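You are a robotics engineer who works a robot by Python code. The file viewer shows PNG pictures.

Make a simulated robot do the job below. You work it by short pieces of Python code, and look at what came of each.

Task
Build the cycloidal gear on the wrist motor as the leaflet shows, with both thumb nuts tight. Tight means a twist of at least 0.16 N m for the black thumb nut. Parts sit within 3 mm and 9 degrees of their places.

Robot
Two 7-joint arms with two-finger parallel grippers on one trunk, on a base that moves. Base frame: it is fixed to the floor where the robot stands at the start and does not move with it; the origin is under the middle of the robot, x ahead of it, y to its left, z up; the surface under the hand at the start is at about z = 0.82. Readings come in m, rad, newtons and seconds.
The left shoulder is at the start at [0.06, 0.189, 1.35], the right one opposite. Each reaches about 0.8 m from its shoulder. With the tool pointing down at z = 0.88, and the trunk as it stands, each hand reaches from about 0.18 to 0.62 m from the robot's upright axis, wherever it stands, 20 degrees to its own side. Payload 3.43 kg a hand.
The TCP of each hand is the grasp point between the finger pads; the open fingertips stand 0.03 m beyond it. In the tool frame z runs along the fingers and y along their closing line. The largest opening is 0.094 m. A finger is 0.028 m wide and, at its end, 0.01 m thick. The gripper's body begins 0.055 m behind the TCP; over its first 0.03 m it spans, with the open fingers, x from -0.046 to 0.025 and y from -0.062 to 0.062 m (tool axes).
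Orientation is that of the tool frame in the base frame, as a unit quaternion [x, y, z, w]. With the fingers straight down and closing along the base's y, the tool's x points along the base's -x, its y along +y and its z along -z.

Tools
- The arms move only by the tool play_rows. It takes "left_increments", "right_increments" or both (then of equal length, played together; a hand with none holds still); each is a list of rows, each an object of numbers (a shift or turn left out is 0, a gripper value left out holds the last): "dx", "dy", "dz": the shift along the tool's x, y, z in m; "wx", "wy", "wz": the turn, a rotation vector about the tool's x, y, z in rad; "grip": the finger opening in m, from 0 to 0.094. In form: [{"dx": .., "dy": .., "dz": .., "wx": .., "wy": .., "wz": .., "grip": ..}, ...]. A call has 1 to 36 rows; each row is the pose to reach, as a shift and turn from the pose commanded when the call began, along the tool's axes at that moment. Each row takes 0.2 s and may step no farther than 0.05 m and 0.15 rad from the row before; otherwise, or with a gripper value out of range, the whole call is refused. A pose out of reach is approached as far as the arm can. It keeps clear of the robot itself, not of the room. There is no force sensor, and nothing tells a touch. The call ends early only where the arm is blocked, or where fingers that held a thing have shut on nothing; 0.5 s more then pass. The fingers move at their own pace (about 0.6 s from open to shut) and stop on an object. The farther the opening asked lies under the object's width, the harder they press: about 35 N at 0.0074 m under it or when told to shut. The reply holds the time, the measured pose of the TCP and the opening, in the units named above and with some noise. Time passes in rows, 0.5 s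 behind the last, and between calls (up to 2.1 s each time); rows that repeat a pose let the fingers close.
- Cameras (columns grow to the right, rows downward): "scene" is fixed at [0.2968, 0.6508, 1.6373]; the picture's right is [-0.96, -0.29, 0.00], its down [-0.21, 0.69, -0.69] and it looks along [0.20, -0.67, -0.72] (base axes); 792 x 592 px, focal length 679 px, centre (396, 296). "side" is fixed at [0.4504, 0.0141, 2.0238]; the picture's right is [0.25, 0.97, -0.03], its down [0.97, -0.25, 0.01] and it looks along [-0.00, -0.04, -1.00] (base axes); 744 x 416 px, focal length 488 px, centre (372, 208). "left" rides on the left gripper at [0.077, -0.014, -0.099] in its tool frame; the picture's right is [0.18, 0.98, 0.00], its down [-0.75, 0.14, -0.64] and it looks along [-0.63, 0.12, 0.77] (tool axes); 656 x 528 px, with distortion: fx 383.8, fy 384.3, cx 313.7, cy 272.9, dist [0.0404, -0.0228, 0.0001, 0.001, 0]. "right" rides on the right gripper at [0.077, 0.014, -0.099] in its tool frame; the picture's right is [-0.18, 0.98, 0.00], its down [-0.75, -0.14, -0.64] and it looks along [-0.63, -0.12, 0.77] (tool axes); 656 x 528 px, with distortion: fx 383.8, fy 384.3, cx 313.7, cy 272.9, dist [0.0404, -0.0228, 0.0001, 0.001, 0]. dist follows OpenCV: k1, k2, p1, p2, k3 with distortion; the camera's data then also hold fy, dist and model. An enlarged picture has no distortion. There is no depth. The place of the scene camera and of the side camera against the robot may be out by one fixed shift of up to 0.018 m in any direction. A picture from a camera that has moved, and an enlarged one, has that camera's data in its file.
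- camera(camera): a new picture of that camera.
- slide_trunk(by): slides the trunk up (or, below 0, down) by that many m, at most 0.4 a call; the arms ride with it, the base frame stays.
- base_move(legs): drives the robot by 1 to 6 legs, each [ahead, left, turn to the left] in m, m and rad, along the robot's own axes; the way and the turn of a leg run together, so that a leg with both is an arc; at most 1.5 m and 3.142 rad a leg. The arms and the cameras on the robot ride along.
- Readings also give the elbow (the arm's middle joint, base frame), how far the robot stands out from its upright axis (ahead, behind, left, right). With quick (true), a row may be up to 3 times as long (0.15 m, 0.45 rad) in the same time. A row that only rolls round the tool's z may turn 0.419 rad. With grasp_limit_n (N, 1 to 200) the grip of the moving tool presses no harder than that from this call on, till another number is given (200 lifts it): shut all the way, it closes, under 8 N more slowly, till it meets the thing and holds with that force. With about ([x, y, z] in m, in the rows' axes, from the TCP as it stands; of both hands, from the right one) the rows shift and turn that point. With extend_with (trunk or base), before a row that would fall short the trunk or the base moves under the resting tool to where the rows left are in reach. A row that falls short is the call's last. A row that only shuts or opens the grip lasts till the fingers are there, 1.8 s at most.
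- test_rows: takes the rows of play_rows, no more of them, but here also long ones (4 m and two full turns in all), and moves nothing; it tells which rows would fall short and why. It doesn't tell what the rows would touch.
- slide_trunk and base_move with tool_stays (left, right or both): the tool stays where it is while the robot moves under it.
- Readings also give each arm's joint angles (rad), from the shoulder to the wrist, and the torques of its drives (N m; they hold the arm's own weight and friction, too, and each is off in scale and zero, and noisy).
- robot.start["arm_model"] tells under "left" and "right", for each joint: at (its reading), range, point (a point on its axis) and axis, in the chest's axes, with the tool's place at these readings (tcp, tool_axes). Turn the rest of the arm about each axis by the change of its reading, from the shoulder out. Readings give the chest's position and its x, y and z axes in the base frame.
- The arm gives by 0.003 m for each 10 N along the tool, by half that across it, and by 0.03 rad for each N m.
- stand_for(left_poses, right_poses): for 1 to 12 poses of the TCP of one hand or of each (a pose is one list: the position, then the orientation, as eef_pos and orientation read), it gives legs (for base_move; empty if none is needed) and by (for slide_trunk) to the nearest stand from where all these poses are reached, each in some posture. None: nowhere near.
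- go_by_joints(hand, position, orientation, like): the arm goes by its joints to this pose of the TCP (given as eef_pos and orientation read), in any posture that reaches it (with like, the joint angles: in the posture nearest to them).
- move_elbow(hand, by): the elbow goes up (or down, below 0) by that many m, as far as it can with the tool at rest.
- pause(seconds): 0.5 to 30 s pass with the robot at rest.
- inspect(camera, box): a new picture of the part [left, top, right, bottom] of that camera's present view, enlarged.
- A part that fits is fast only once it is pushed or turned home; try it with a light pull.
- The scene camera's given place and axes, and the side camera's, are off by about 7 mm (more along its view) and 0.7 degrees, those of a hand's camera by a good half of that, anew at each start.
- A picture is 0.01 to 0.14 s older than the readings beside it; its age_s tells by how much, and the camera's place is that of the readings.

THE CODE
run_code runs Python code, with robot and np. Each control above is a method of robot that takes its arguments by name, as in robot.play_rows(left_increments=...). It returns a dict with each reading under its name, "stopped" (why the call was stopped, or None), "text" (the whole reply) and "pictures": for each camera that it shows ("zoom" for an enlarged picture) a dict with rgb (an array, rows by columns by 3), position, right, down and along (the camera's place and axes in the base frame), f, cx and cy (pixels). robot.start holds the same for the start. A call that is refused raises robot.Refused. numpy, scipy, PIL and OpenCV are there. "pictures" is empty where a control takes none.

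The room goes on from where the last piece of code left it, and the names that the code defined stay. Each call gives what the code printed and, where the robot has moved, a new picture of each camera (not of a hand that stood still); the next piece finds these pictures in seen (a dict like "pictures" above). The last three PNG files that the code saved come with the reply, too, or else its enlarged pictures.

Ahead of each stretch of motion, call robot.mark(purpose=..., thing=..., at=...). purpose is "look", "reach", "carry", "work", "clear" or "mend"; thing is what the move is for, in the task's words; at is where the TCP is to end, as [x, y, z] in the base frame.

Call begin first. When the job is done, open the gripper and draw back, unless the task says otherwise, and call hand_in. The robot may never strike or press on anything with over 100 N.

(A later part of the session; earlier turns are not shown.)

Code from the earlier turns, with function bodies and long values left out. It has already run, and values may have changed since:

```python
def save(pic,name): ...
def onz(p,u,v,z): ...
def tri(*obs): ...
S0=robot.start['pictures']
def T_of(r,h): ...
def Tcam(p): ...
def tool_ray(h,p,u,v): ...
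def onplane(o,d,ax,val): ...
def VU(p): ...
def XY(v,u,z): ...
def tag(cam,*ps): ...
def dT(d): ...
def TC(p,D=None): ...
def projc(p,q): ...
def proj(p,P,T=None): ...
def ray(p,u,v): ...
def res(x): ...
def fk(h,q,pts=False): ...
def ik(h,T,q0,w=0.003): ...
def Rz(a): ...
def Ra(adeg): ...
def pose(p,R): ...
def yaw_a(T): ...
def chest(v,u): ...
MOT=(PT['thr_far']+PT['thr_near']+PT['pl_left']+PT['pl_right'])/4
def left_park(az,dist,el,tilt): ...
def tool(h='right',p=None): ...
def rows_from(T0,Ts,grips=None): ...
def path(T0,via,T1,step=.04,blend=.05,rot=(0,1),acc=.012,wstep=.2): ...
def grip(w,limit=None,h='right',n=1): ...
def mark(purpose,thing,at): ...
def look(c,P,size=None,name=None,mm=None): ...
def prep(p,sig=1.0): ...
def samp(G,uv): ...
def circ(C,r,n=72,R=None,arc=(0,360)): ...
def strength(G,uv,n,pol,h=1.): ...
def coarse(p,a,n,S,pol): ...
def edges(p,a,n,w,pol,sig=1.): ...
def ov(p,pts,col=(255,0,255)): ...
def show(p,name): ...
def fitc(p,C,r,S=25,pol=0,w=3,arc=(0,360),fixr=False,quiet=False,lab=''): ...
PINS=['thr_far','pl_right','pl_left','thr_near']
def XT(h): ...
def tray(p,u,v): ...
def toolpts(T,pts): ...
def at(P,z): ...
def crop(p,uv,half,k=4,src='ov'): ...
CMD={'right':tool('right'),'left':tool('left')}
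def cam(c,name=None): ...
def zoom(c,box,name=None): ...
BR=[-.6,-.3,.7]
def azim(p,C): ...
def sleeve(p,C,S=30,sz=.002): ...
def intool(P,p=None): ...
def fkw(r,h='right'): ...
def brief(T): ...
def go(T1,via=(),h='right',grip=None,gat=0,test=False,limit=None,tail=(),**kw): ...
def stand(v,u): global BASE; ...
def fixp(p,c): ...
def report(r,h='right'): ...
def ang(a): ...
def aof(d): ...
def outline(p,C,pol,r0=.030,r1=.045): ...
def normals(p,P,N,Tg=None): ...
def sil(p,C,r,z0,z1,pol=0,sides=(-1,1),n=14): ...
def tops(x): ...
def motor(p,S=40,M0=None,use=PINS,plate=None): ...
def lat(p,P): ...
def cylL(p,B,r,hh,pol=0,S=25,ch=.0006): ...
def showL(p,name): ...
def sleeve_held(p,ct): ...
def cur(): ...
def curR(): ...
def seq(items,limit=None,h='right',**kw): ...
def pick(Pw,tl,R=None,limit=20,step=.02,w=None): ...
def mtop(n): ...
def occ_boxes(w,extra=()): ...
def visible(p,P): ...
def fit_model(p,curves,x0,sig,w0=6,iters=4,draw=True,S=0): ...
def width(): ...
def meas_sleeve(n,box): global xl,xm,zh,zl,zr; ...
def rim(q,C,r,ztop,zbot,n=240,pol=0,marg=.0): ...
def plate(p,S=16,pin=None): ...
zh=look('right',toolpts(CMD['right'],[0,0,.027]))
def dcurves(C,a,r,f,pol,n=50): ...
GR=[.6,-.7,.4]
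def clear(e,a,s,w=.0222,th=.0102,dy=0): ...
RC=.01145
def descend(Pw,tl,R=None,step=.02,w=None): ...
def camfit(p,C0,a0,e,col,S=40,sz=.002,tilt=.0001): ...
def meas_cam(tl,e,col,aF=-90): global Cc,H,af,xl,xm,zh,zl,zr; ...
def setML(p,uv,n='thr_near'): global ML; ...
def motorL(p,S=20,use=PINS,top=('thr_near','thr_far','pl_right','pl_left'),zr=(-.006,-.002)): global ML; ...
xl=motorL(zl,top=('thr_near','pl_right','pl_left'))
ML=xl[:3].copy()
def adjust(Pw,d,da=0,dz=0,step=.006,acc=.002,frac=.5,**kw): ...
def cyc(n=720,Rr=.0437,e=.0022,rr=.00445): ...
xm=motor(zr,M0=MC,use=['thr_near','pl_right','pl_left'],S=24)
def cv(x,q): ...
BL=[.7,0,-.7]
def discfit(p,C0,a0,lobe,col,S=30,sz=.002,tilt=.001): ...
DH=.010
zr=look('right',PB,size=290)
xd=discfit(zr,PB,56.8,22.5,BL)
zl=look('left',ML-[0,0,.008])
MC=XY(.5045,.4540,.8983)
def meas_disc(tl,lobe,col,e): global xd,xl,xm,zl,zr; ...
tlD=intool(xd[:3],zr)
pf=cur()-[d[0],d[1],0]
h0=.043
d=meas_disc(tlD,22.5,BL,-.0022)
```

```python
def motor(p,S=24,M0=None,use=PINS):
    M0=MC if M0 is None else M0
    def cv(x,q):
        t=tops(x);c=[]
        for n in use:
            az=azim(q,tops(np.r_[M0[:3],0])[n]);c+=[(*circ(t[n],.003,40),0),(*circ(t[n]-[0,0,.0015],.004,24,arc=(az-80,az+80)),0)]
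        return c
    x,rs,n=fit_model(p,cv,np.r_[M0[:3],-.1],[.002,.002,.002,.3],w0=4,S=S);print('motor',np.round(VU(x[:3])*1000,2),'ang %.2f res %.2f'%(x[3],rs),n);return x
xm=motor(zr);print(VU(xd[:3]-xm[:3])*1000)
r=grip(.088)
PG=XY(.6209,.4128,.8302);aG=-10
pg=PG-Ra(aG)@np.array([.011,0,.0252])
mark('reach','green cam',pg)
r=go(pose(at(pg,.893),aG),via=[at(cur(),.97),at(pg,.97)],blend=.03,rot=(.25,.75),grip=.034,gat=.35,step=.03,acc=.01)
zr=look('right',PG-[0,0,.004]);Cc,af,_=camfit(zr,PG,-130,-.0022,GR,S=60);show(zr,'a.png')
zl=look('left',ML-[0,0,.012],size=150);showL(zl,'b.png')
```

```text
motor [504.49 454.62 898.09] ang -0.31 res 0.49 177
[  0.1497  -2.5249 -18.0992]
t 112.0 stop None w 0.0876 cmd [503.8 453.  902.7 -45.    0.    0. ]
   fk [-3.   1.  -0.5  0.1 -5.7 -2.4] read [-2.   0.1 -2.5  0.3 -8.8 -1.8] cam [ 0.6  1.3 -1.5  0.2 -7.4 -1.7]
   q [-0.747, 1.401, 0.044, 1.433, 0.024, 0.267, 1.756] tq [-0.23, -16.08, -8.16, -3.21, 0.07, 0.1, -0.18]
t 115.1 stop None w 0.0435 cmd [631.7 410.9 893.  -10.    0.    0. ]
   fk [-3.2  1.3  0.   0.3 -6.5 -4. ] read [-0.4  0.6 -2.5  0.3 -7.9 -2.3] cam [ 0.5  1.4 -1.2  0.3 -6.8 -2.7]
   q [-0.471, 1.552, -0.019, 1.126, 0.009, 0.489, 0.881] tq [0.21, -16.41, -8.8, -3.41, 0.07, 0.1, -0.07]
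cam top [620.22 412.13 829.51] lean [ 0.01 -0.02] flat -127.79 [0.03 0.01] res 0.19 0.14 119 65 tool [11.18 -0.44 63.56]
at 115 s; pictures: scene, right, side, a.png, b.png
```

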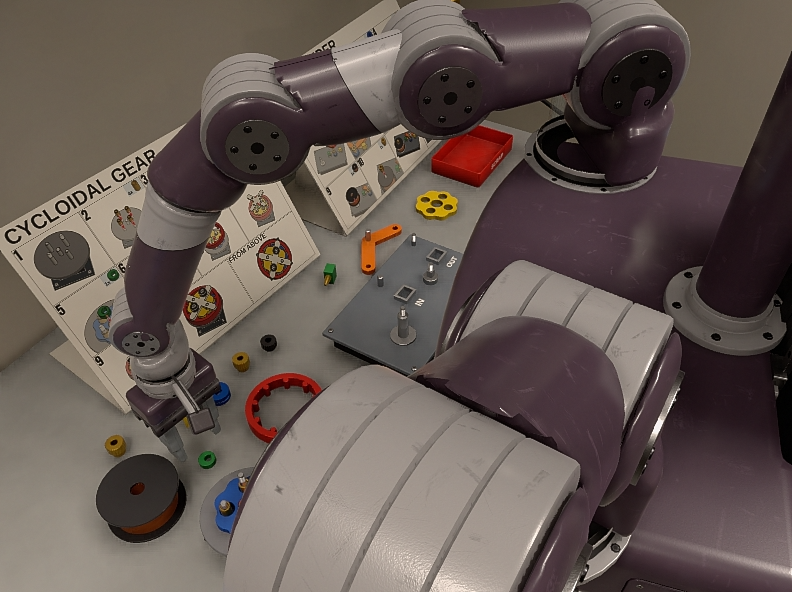

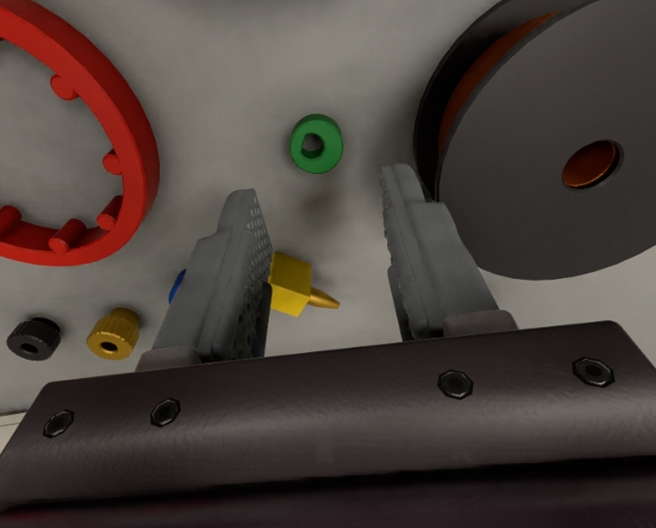

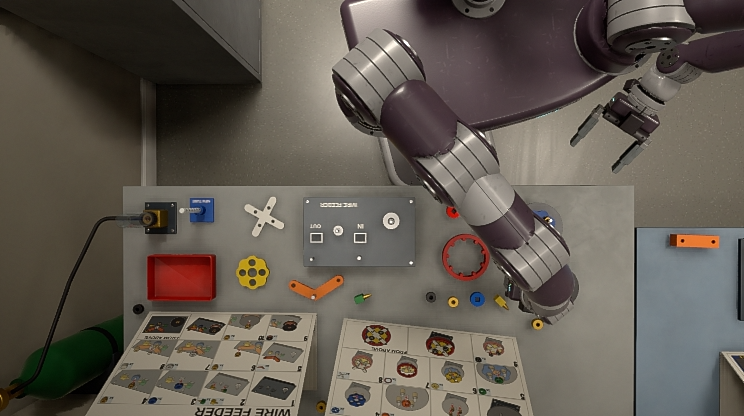

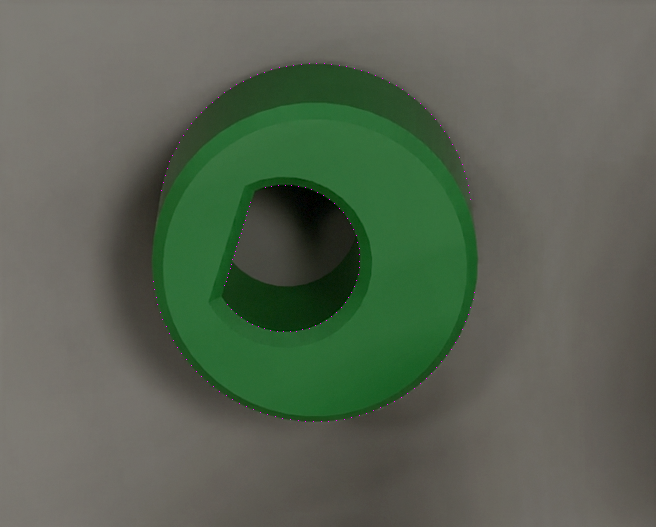

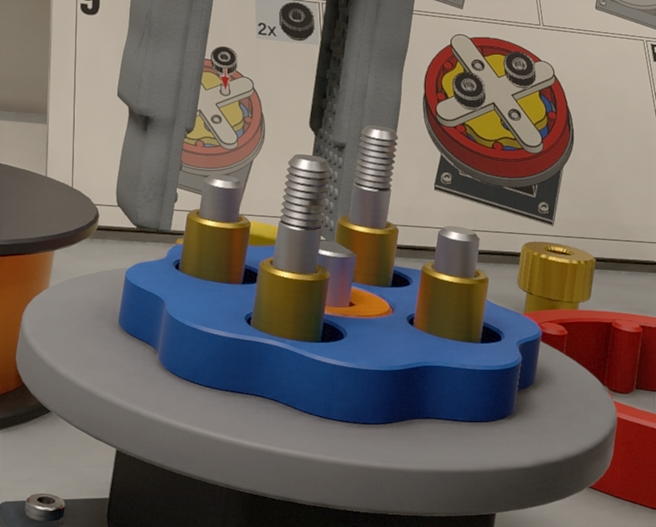

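```python
p=cam('right');sp,_=tri((p,593,164),(S0['side'],559.3,287.3),(S0['scene'],137,489));print(VU(sp),_)
c,rs_,_=fitc(p,sp,.052,S=0,w=10,arc=(150,300));rs_=np.linalg.norm((onz(p,441,180,sp[2])-sp));print(rs_)
for a in(-10,-30,-50,-68):
    for s in(.011,0,-.011):
        q=(sp-Cc)@Ra(a)+[s,0,0];print(a,s,round((np.hypot(max(abs(q[0])-.014,0),max(abs(q[1])-.030,0))-rs_)*1000,1),end=' | ')
    print()
```

```text
[0.6439 0.5031 0.8644] [np.float64(0.0015489295656602176), np.float64(0.00204742838043443), np.float64(0.0005875740546350848)]
 VU [644.89 501.5  864.38] r 49.65 n 57 res 0.13 [593.3 167.8]
0.05060336530662861
-10 0.011 13.0 | -10 0 13.0 | -10 -0.011 13.2 | 
-30 0.011 13.8 | -30 0 11.0 | -30 -0.011 10.0 | 
-50 0.011 18.8 | -50 0 11.1 | -50 -0.011 4.5 | 
-68 0.011 26.4 | -68 0 16.1 | -68 -0.011 6.1 |
at 115 s; pictures: none, as the robot has not moved
```

```python
aG=-30-(-90-af)-.6;R=Ra(aG);p=Cc-R@np.array([-.0108,0,.0250])
r=go(pose(p,R),via=[at(p,.875)],blend=.008,step=.008,acc=.004,rot=(0,.65),grip=.030,limit=200)
zr=look('right',Cc-[0,0,.004],size=130);zr['occ']=occ_boxes(width()+.001);Cc2,af,_=camfit(zr,Cc,af,-.0022,GR);show(zr,'a.png')
```

```text
t 118.0 stop None w 0.0296 cmd [616.2 422.2 854.5 -68.4   0.    0. ]
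   fk [-3.2  0.7  0.3 -0.2 -5.1 -2.8] read [-2.1 -0.3 -3.  -0.2 -8.1 -2.6] cam [-0.7 -0.8 -1.7 -0.2 -8.7 -1.9]
   q [-0.51, 1.67, -0.009, 0.993, 0.009, 0.492, 1.948] tq [0.3, -17.34, -8.75, -3.25, 0.05, -0.04, -0.06]
cam top [620.96 413.51 829.6 ] lean [ 0.01 -0.02] flat -127.93 [ 0.02 -0.03] res 0.10 0.17 120 57 tool [-9.8   1.42 24.9 ]
at 118 s; pictures: scene, right, side, a.png
```

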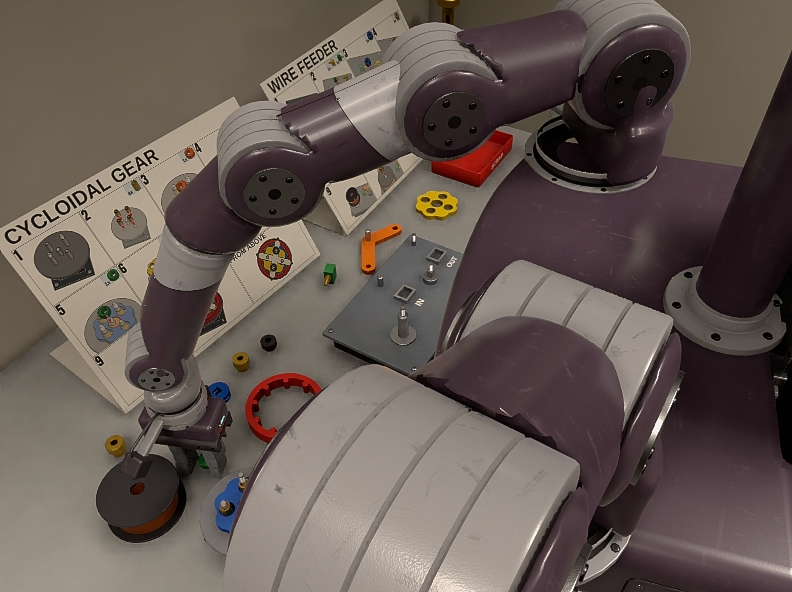

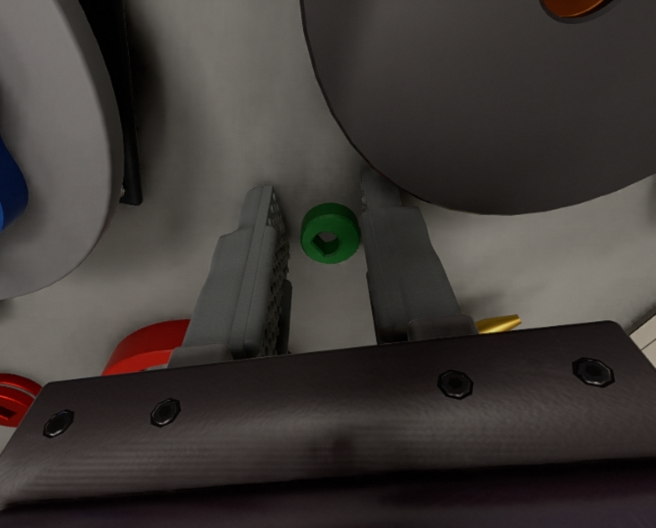

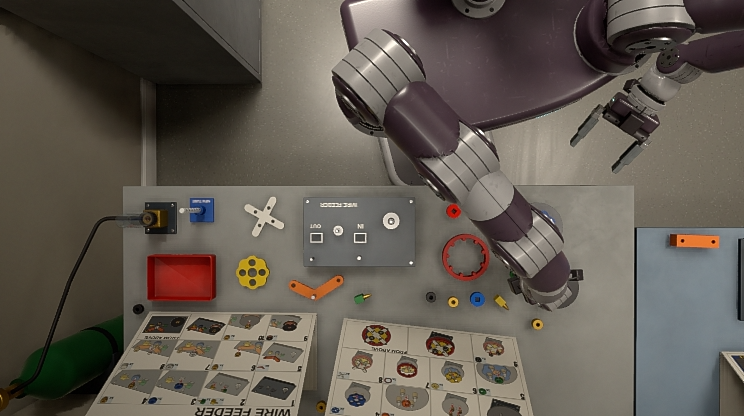

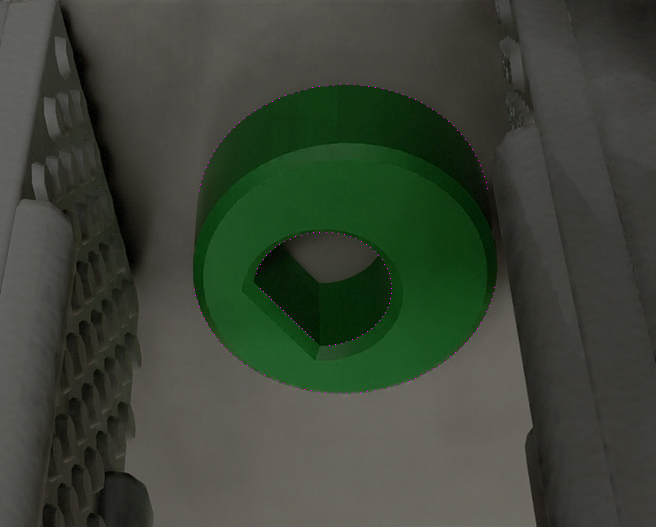

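```python
T1=pose(cur()+curR()@np.array([.0006,.0013,0]),curR())
r=seq([(T1,None),(T1,0)],limit=14)
zr=look('right',Cc-[0,0,.004],size=130);zr['occ']=occ_boxes(width()+.001);Cc2,af,_=camfit(zr,Cc2,af,-.0022,GR)
tlG=intool(Cc2,zr);assert width()>.021 and abs(tlG[0])<.0125
aM=yaw_a(zr['cmd'])+(-90-af);print(aM)
pm=MC+XY(0,.0022,0)-Ra(aM)@tlG
mark('carry','green cam',at(pm,.921))
r=go(pose(at(pm,.9435),aM),via=[at(cur(),.985),at(pm,.985)],blend=.035,rot=(.3,.85),step=.035,acc=.01)
def meas_green(tl):
    global zr,zh,zl,xm,xl,Cc,af,H,xb
    C0=toolpts(CMD['right'],tl);tt=tops(np.r_[MC,0]);pc=[(q,.0046,.87,q[2]) for q in tt.values()]+[(q,.007,.87,MC[2]-.008) for q in tt.values()]
    zh=look('right',C0-[0,0,.004],size=120);zh['occ']=occ_boxes(width()+.0005);zh['cyl']=pc;Cc,af,H=camfit(zh,C0,-90,-.0022,GR,tilt=.0003,sz=.0003,S=10)
    zr=zoom('right',[190,110,460,327]);zr['occ']=occ_boxes(width());zr['cyl']=[(Cc,.0118,Cc[2]-.010,Cc[2])];xm=motor(zr,S=16)
    zp=zoom('right',[160,60,490,326]);zp['occ']=occ_boxes(width());zp['cyl']=zr['cyl']+pc;xb=discfit(zp,MC+XY(0,-.0022,-.0185),45,22.5,BL,S=12);print('  by blue',VU(xb[:3]+XY(0,.0022,.0185))*1000);xp=plate(zp)
    d=H-(xm[:3]-[0,0,.0086]);zl=look('left',ML);print('hole offset VU',np.round(VU(d)*1000,2),'flat err %.2f'%(af+90-xm[3]))
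    xl=motorL(zl,top=('thr_near','pl_right','pl_left'));cb=xl[:3]+(Cc-xm[:3])-[0,0,.010];zl['cyl']=[(tops(xl)[n],.0043,.8,tops(xl)[n][2]) for n in('thr_near','pl_right')];b=cylL(zl,cb,RC,.005,GR,ch=.0008,S=10)
    print('pins in tool',{n:np.round(intool(q,zr)*1000,2).tolist() for n,q in tops(xm).items()})
    show(zr,'a.png');showL(zl,'b.png');show(zh,'c.png');return d
d=meas_green(tlG)
```

```text
t 119.1 stop None w 0.0219 cmd [617.2 423.2 854.5 -68.4   0.    0. ]
   fk [-3.4  0.   0.  -0.1 -5.8 -6.3] read [-3.1 -0.2 -2.1 -0.2 -7.2 -5.3] cam [-2.   1.  -1.2 -0.2 -7.4 -2.6]
   q [-0.51, 1.677, -0.012, 0.981, 0.005, 0.503, 1.951] tq [0.8, -15.6, -7.11, -2.57, 0.0, 0.12, -0.05]
cam top [620.96 413.12 829.61] lean [ 0.02 -0.02] flat -128.14 [ 0.02 -0.04] res 0.18 0.14 87 54 tool [-10.72  -0.02  24.92]
-30.444638792679413
t 122.1 stop None w 0.0219 cmd [495.3 461.6 943.5 -30.4   0.    0. ]
   fk [-2.5  1.3  1.1 -0.1 -2.9 -3.3] read [-1.4  0.7 -1.1 -0.2 -6.5 -3.1] cam [-1.2  1.1 -0.6 -0.2 -5.8 -3.2]
   q [-0.775, 1.223, 0.155, 1.461, 0.012, 0.305, 1.545] tq [0.58, -16.12, -7.9, -2.75, -0.01, 0.04, -0.15]
cam top [504.25 456.1  918.48] lean [ 0.21 -0.03] flat -90.19 [ 0.22 -0.11] res 0.21 0.10 80 69 tool [-10.6  -0.1  25. ]
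motor [504.18 454.29 897.58] ang -0.14 res 0.22 110
disc top [504.05 452.29 878.69] ang 45.00 tilt [-0.2  0. ] res 0.20 195 tool [-12.45  -3.28  64.8 ]
  by blue [504.0455 454.4875 897.1948]
plate [503.9885 454.3404 897.4846] 0.004994956852241898 0.12901828455738448 134
hole offset VU [ 0.51 -0.47 19.5 ] flat err -0.05
motorL [499.7  449.49 899.15] ang -0.14 res 0.28 199
cylL lateral 0.07 up 0.62 res 0.71 49 lat dir [ 0.4949  0.869  -0.    ]
pins in tool {'thr_far': [-35.18, -7.82, 34.09], 'pl_right': [-5.32, -25.29, 46.04], 'pl_left': [-17.68, 22.12, 45.78], 'thr_near': [12.23, 4.54, 34.13]}
at 122 s; pictures: scene, right, side, a.png, b.png, c.png
```

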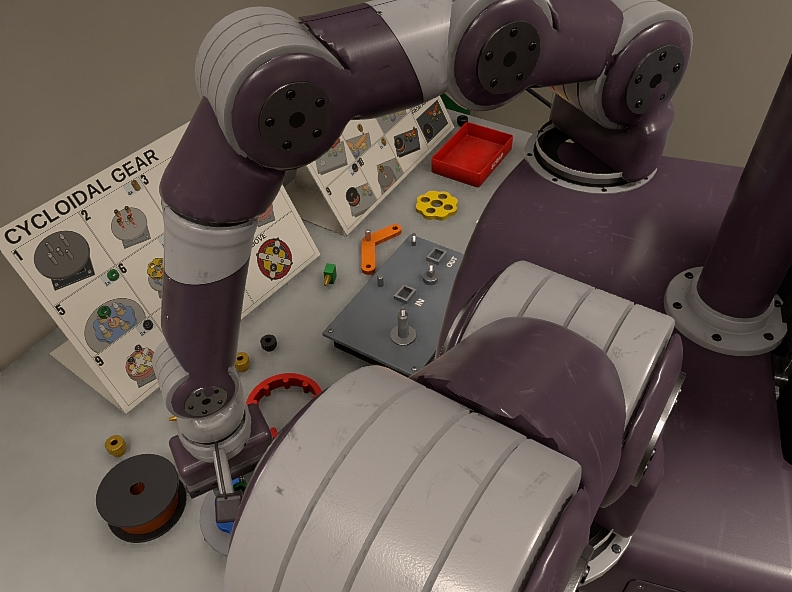

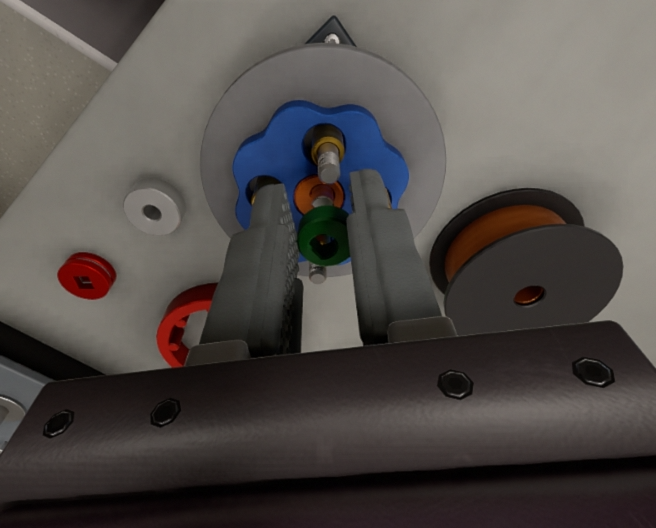

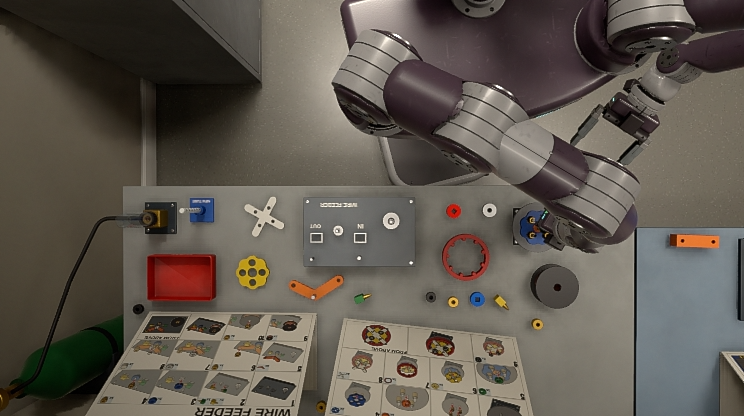

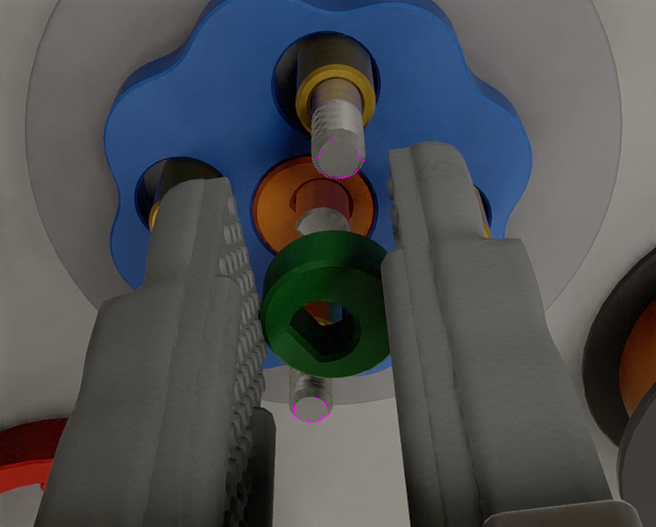

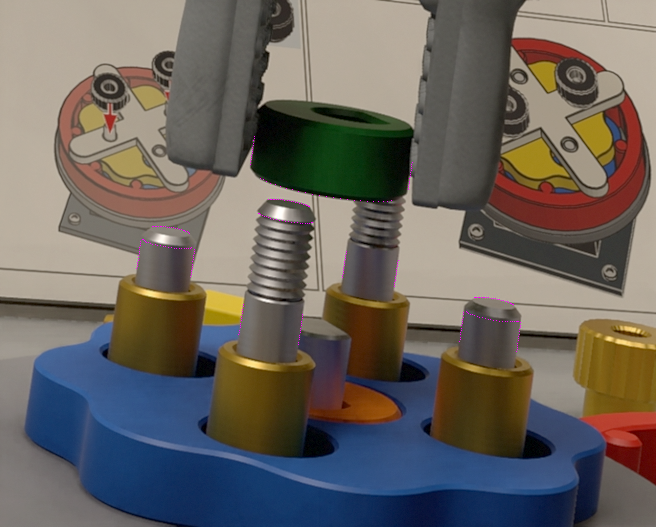

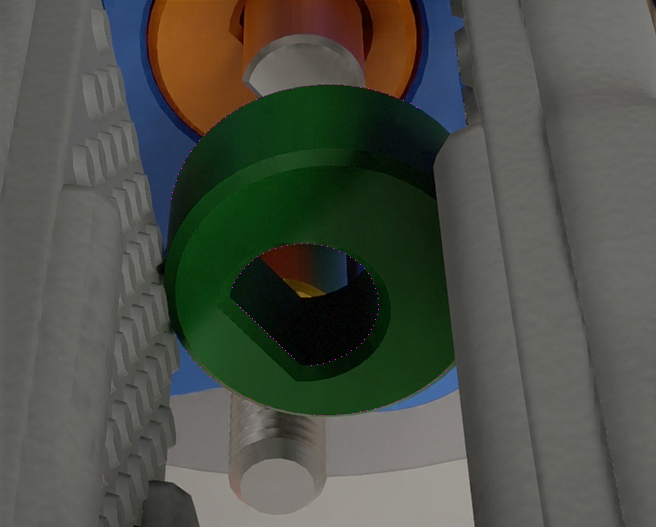

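```python
r=adjust(H,XY(.0004,-.0005,0),-.5,.0148)
d=meas_green(tlG)
```

```text
t 123.6 stop None w 0.0219 cmd [494.9 462.2 928.7 -30.9   0.    0. ]
   fk [-3.   0.7  0.7  0.1 -4.9 -6.7] read [-1.  -0.4 -0.6 -0.1 -6.8 -5.1] cam [-1.   1.2 -0.4 -0.2 -6.1 -3.9]
   q [-0.777, 1.269, 0.155, 1.422, 0.012, 0.302, 1.553] tq [-0.08, -16.14, -8.08, -2.69, 0.0, 0.07, -0.05]
cam top [503.81 456.43 903.65] lean [0.24 0.09] flat -90.50 [0.28 0.01] res 0.21 0.19 64 60 tool [-10.64  -0.23  25.03]
motor [504.09 454.49 897.32] ang -0.08 res 0.28 117
disc top [504.07 452.34 878.21] ang 45.03 tilt [-0.1  0.1] res 0.21 161 tool [-13.01  -3.42  50.49]
  by blue [504.0661 454.5381 896.7104]
plate [504.0224 454.3741 897.0356] 0.0056760775566090296 0.10325422053793547 145
hole offset VU [ 0.22 -0.09  4.93] flat err -0.42
motorL [499.61 449.44 899.3 ] ang -0.28 res 0.45 174
cylL lateral 0.28 up 0.81 res 0.43 31 lat dir [ 0.4953  0.8687 -0.    ]
pins in tool {'thr_far': [-35.63, -7.76, 19.56], 'pl_right': [-5.91, -25.46, 31.55], 'pl_left': [-17.87, 22.06, 31.18], 'thr_near': [11.89, 4.19, 19.57]}
at 124 s; pictures: scene, right, side, a.png, b.png, c.png
```

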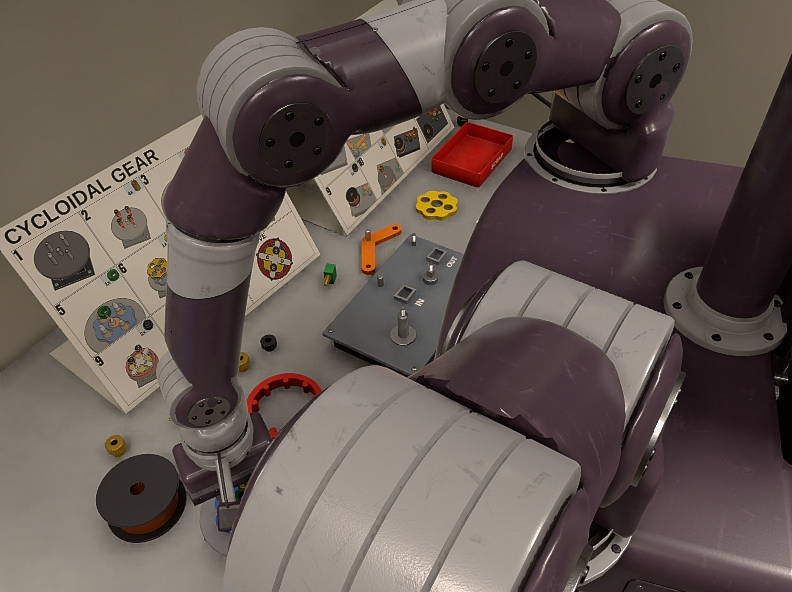

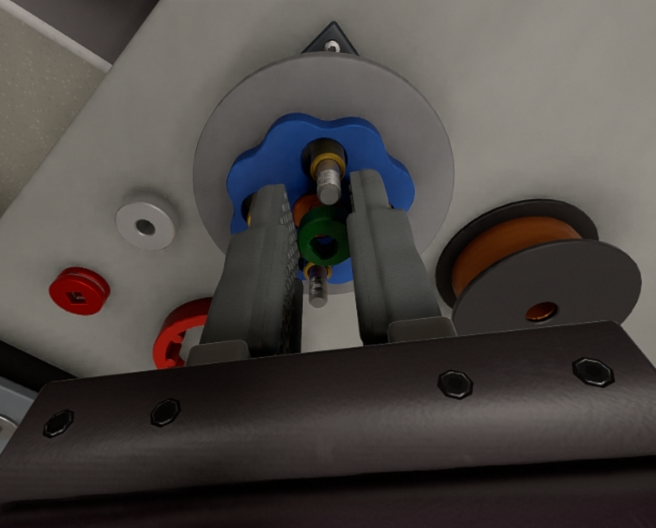

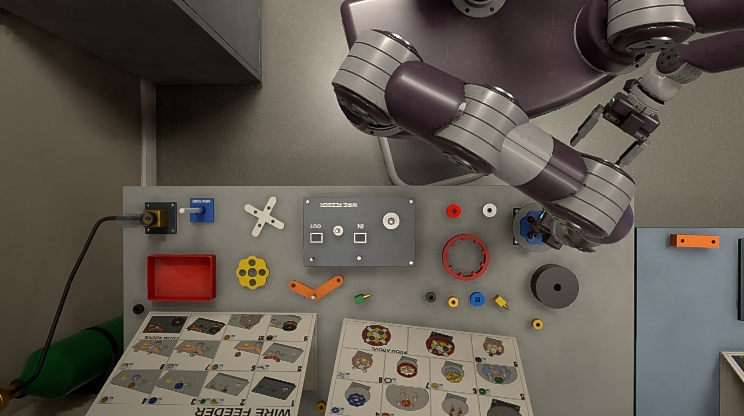

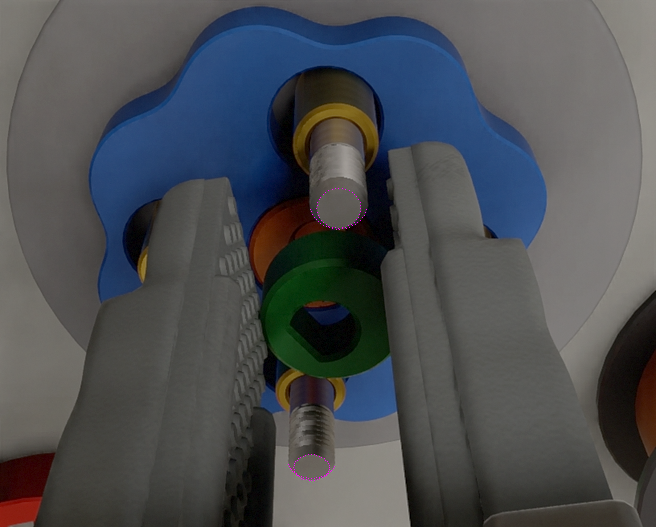

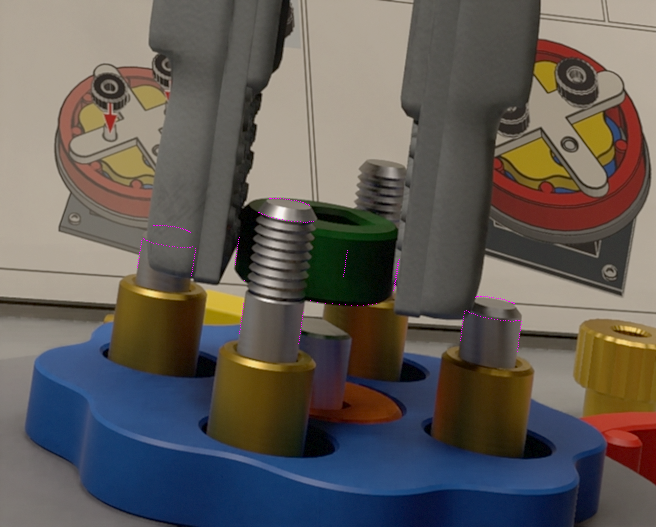

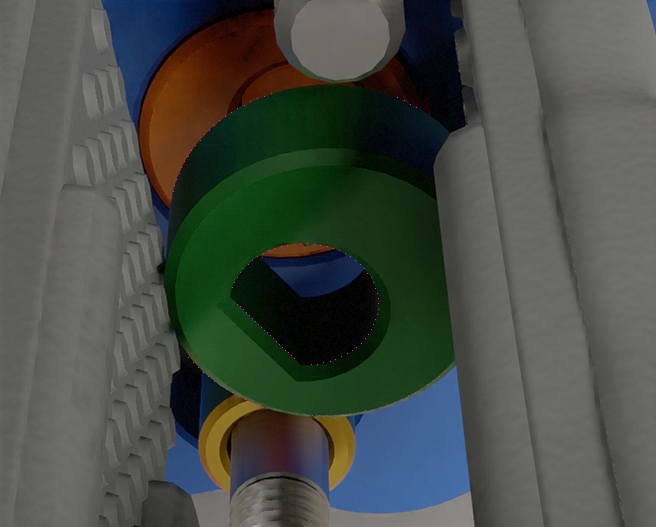

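```python
r=adjust(H,XY(.0001,-.0002,0),0,.0086,step=.002,acc=.001,frac=.12)
d=meas_green(tlG)
```

```text
t 125.1 stop None w 0.0219 cmd [494.8 462.4 920.1 -30.9   0.    0. ]
   fk [-2.7  0.8  2.1 -0.2  1.4 -4.4] read [-1.8  0.2 -0.1 -0.2 -0.9 -5.9] cam [-1.   0.3  0.7 -0.1 -1.4 -5.5]
   q [-0.78, 1.29, 0.157, 1.403, -0.003, 0.293, 1.574] tq [-1.14, -13.23, -6.52, -1.73, 0.4, 0.34, -0.07]
cam top [504.04 456.47 895.02] lean [0.12 0.2 ] flat -91.17 [0.2  0.13] res 0.31 0.31 55 55 tool [-10.89  -0.26  25.11]
motor [504.23 454.7  896.46] ang -0.16 res 0.21 117
disc top [504.2  452.55 877.4 ] ang 44.93 tilt [-0.2  0.1] res 0.21 160 tool [-13.01  -3.45  42.75]
  by blue [504.2045 454.7524 895.9003]
plate [504.1845 454.5545 896.198 ] 0.006014917160592021 0.1836729135439596 151
hole offset VU [ 0.05 -0.06 -2.84] flat err -1.01
motorL [499.4  449.7  899.22] ang -0.16 res 0.39 163
cylL lateral 0.21 up 0.64 res 0.43 23 lat dir [ 0.4953  0.8688 -0.    ]
pins in tool {'thr_far': [-35.76, -7.71, 11.96], 'pl_right': [-5.99, -25.44, 23.76], 'pl_left': [-17.95, 22.08, 23.59], 'thr_near': [11.76, 4.25, 11.79]}
at 125 s; pictures: scene, right, side, a.png, b.png, c.png
```

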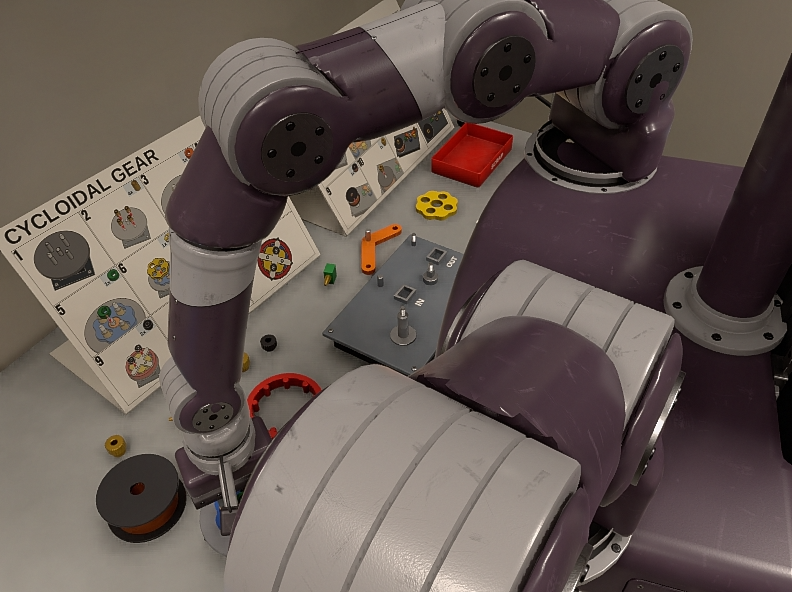

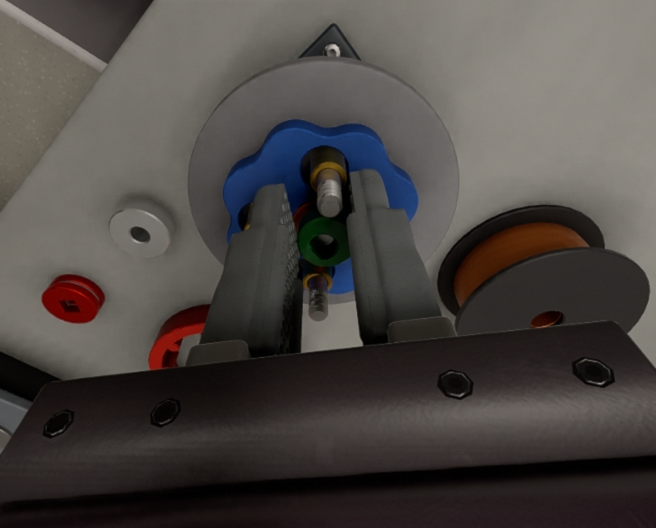

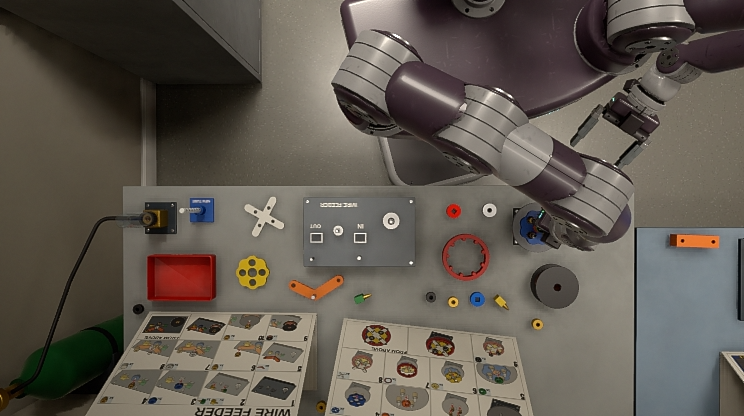

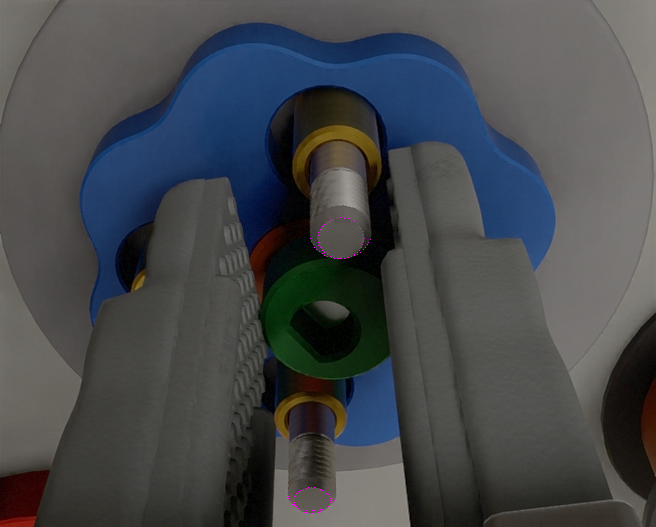

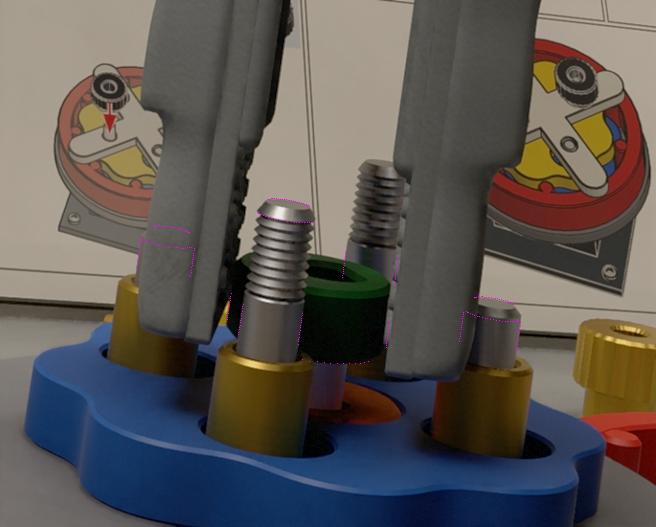

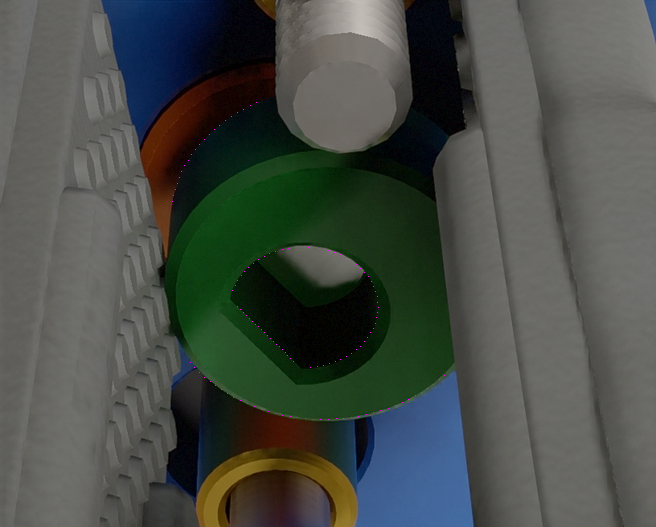

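```python
T2=pose(cur()+curR()@np.array([.0004,.0008,0]),curR())
r=seq([(T2,.0254)])
zl=look('left',ML-[0,0,.008]);showL(zl,'b.png');zr=zoom('right',[220,130,430,299],'a.png')
```

```text
t 126.0 stop None w 0.0245 cmd [494.9 463.3 920.1 -30.9   0.    0. ]
   fk [-2.4  1.3  1.9  0.1 -0.4  2. ] read [-0.7  0.1  0.9 -0.1 -1.4  4.3] cam [-0.1  2.   0.1  0.  -2.7  4.3]
   q [-0.778, 1.29, 0.157, 1.403, 0.014, 0.288, 1.552] tq [-1.12, -12.66, -5.61, -0.45, 0.18, 0.66, 0.03]
at 126 s; pictures: scene, side, b.png, a.png
```

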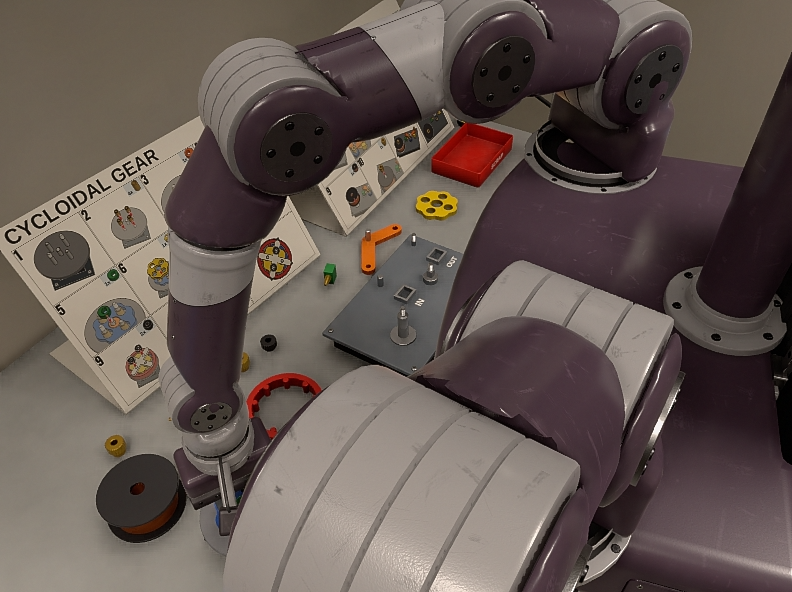

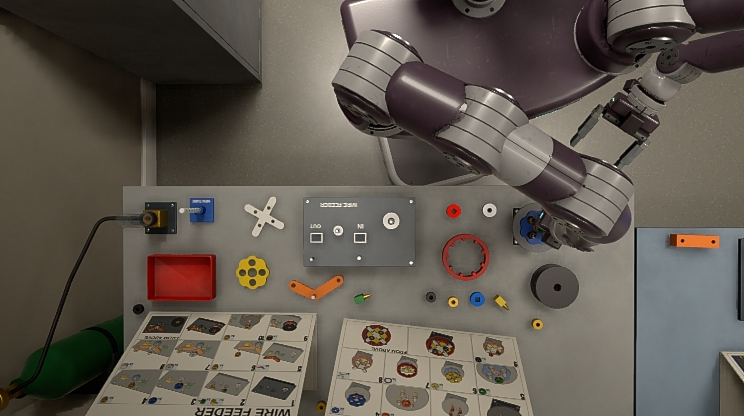

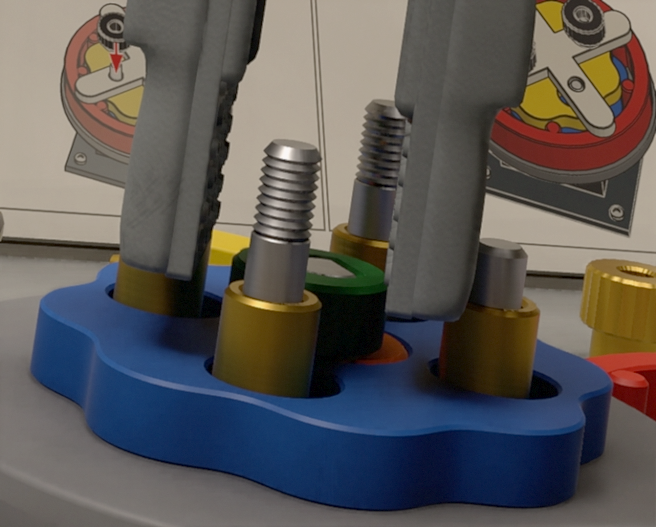

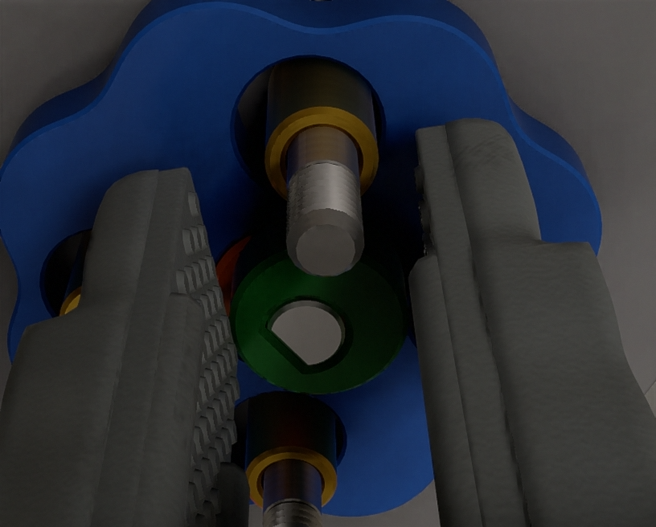

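```python
PY=XY(.6178,-.2275,.8298);aY=-21.4
mark('reach','yellow disc',at(PY,.853))
c=cur()
Ts=path(CMD['right'],[at(c,1.0),XY(.6,.1,1.0),at(PY,.99)],pose(at(PY,.895),aY),blend=.045,rot=(.2,.8),acc=.008,step=.045)
k=[i for i,T in enumerate(Ts) if T[2,3]>.96][0]+1
r=seq([(T,.091 if i==k else None) for i,T in enumerate(Ts)])
zr=look('right',PY,size=290);zr['occ']=occ_boxes(width());xd=discfit(zr,PY,1.1,0,BR);show(zr,'a.png')
zl=look('left',ML-[0,0,.008]);showL(zl,'b.png');zt=look('side',MOT,name='c.png')
```

```text
t 132.0 stop None w 0.0912 cmd [ 617.8 -227.5  895.   -21.4    0.     0. ]
   fk [-2.5  0.4  0.1  0.  -1.6 -1.5] read [-1.2  0.4 -2.8  0.  -6.   0.4] cam [-1.4  0.2 -3.5  0.  -3.4  0.3]
   q [1.007, 1.478, 0.133, 1.045, -0.005, 0.487, -0.379] tq [-0.38, -16.9, -8.47, -3.55, -0.04, 0.13, -0.06]
disc top [ 618.87 -227.42  830.48] ang 1.17 tilt [-0.8 -0.2] res 0.30 516 tool [-1.1   0.56 64.51]
at 132 s; pictures: scene, right, side, a.png, b.png, c.png
```

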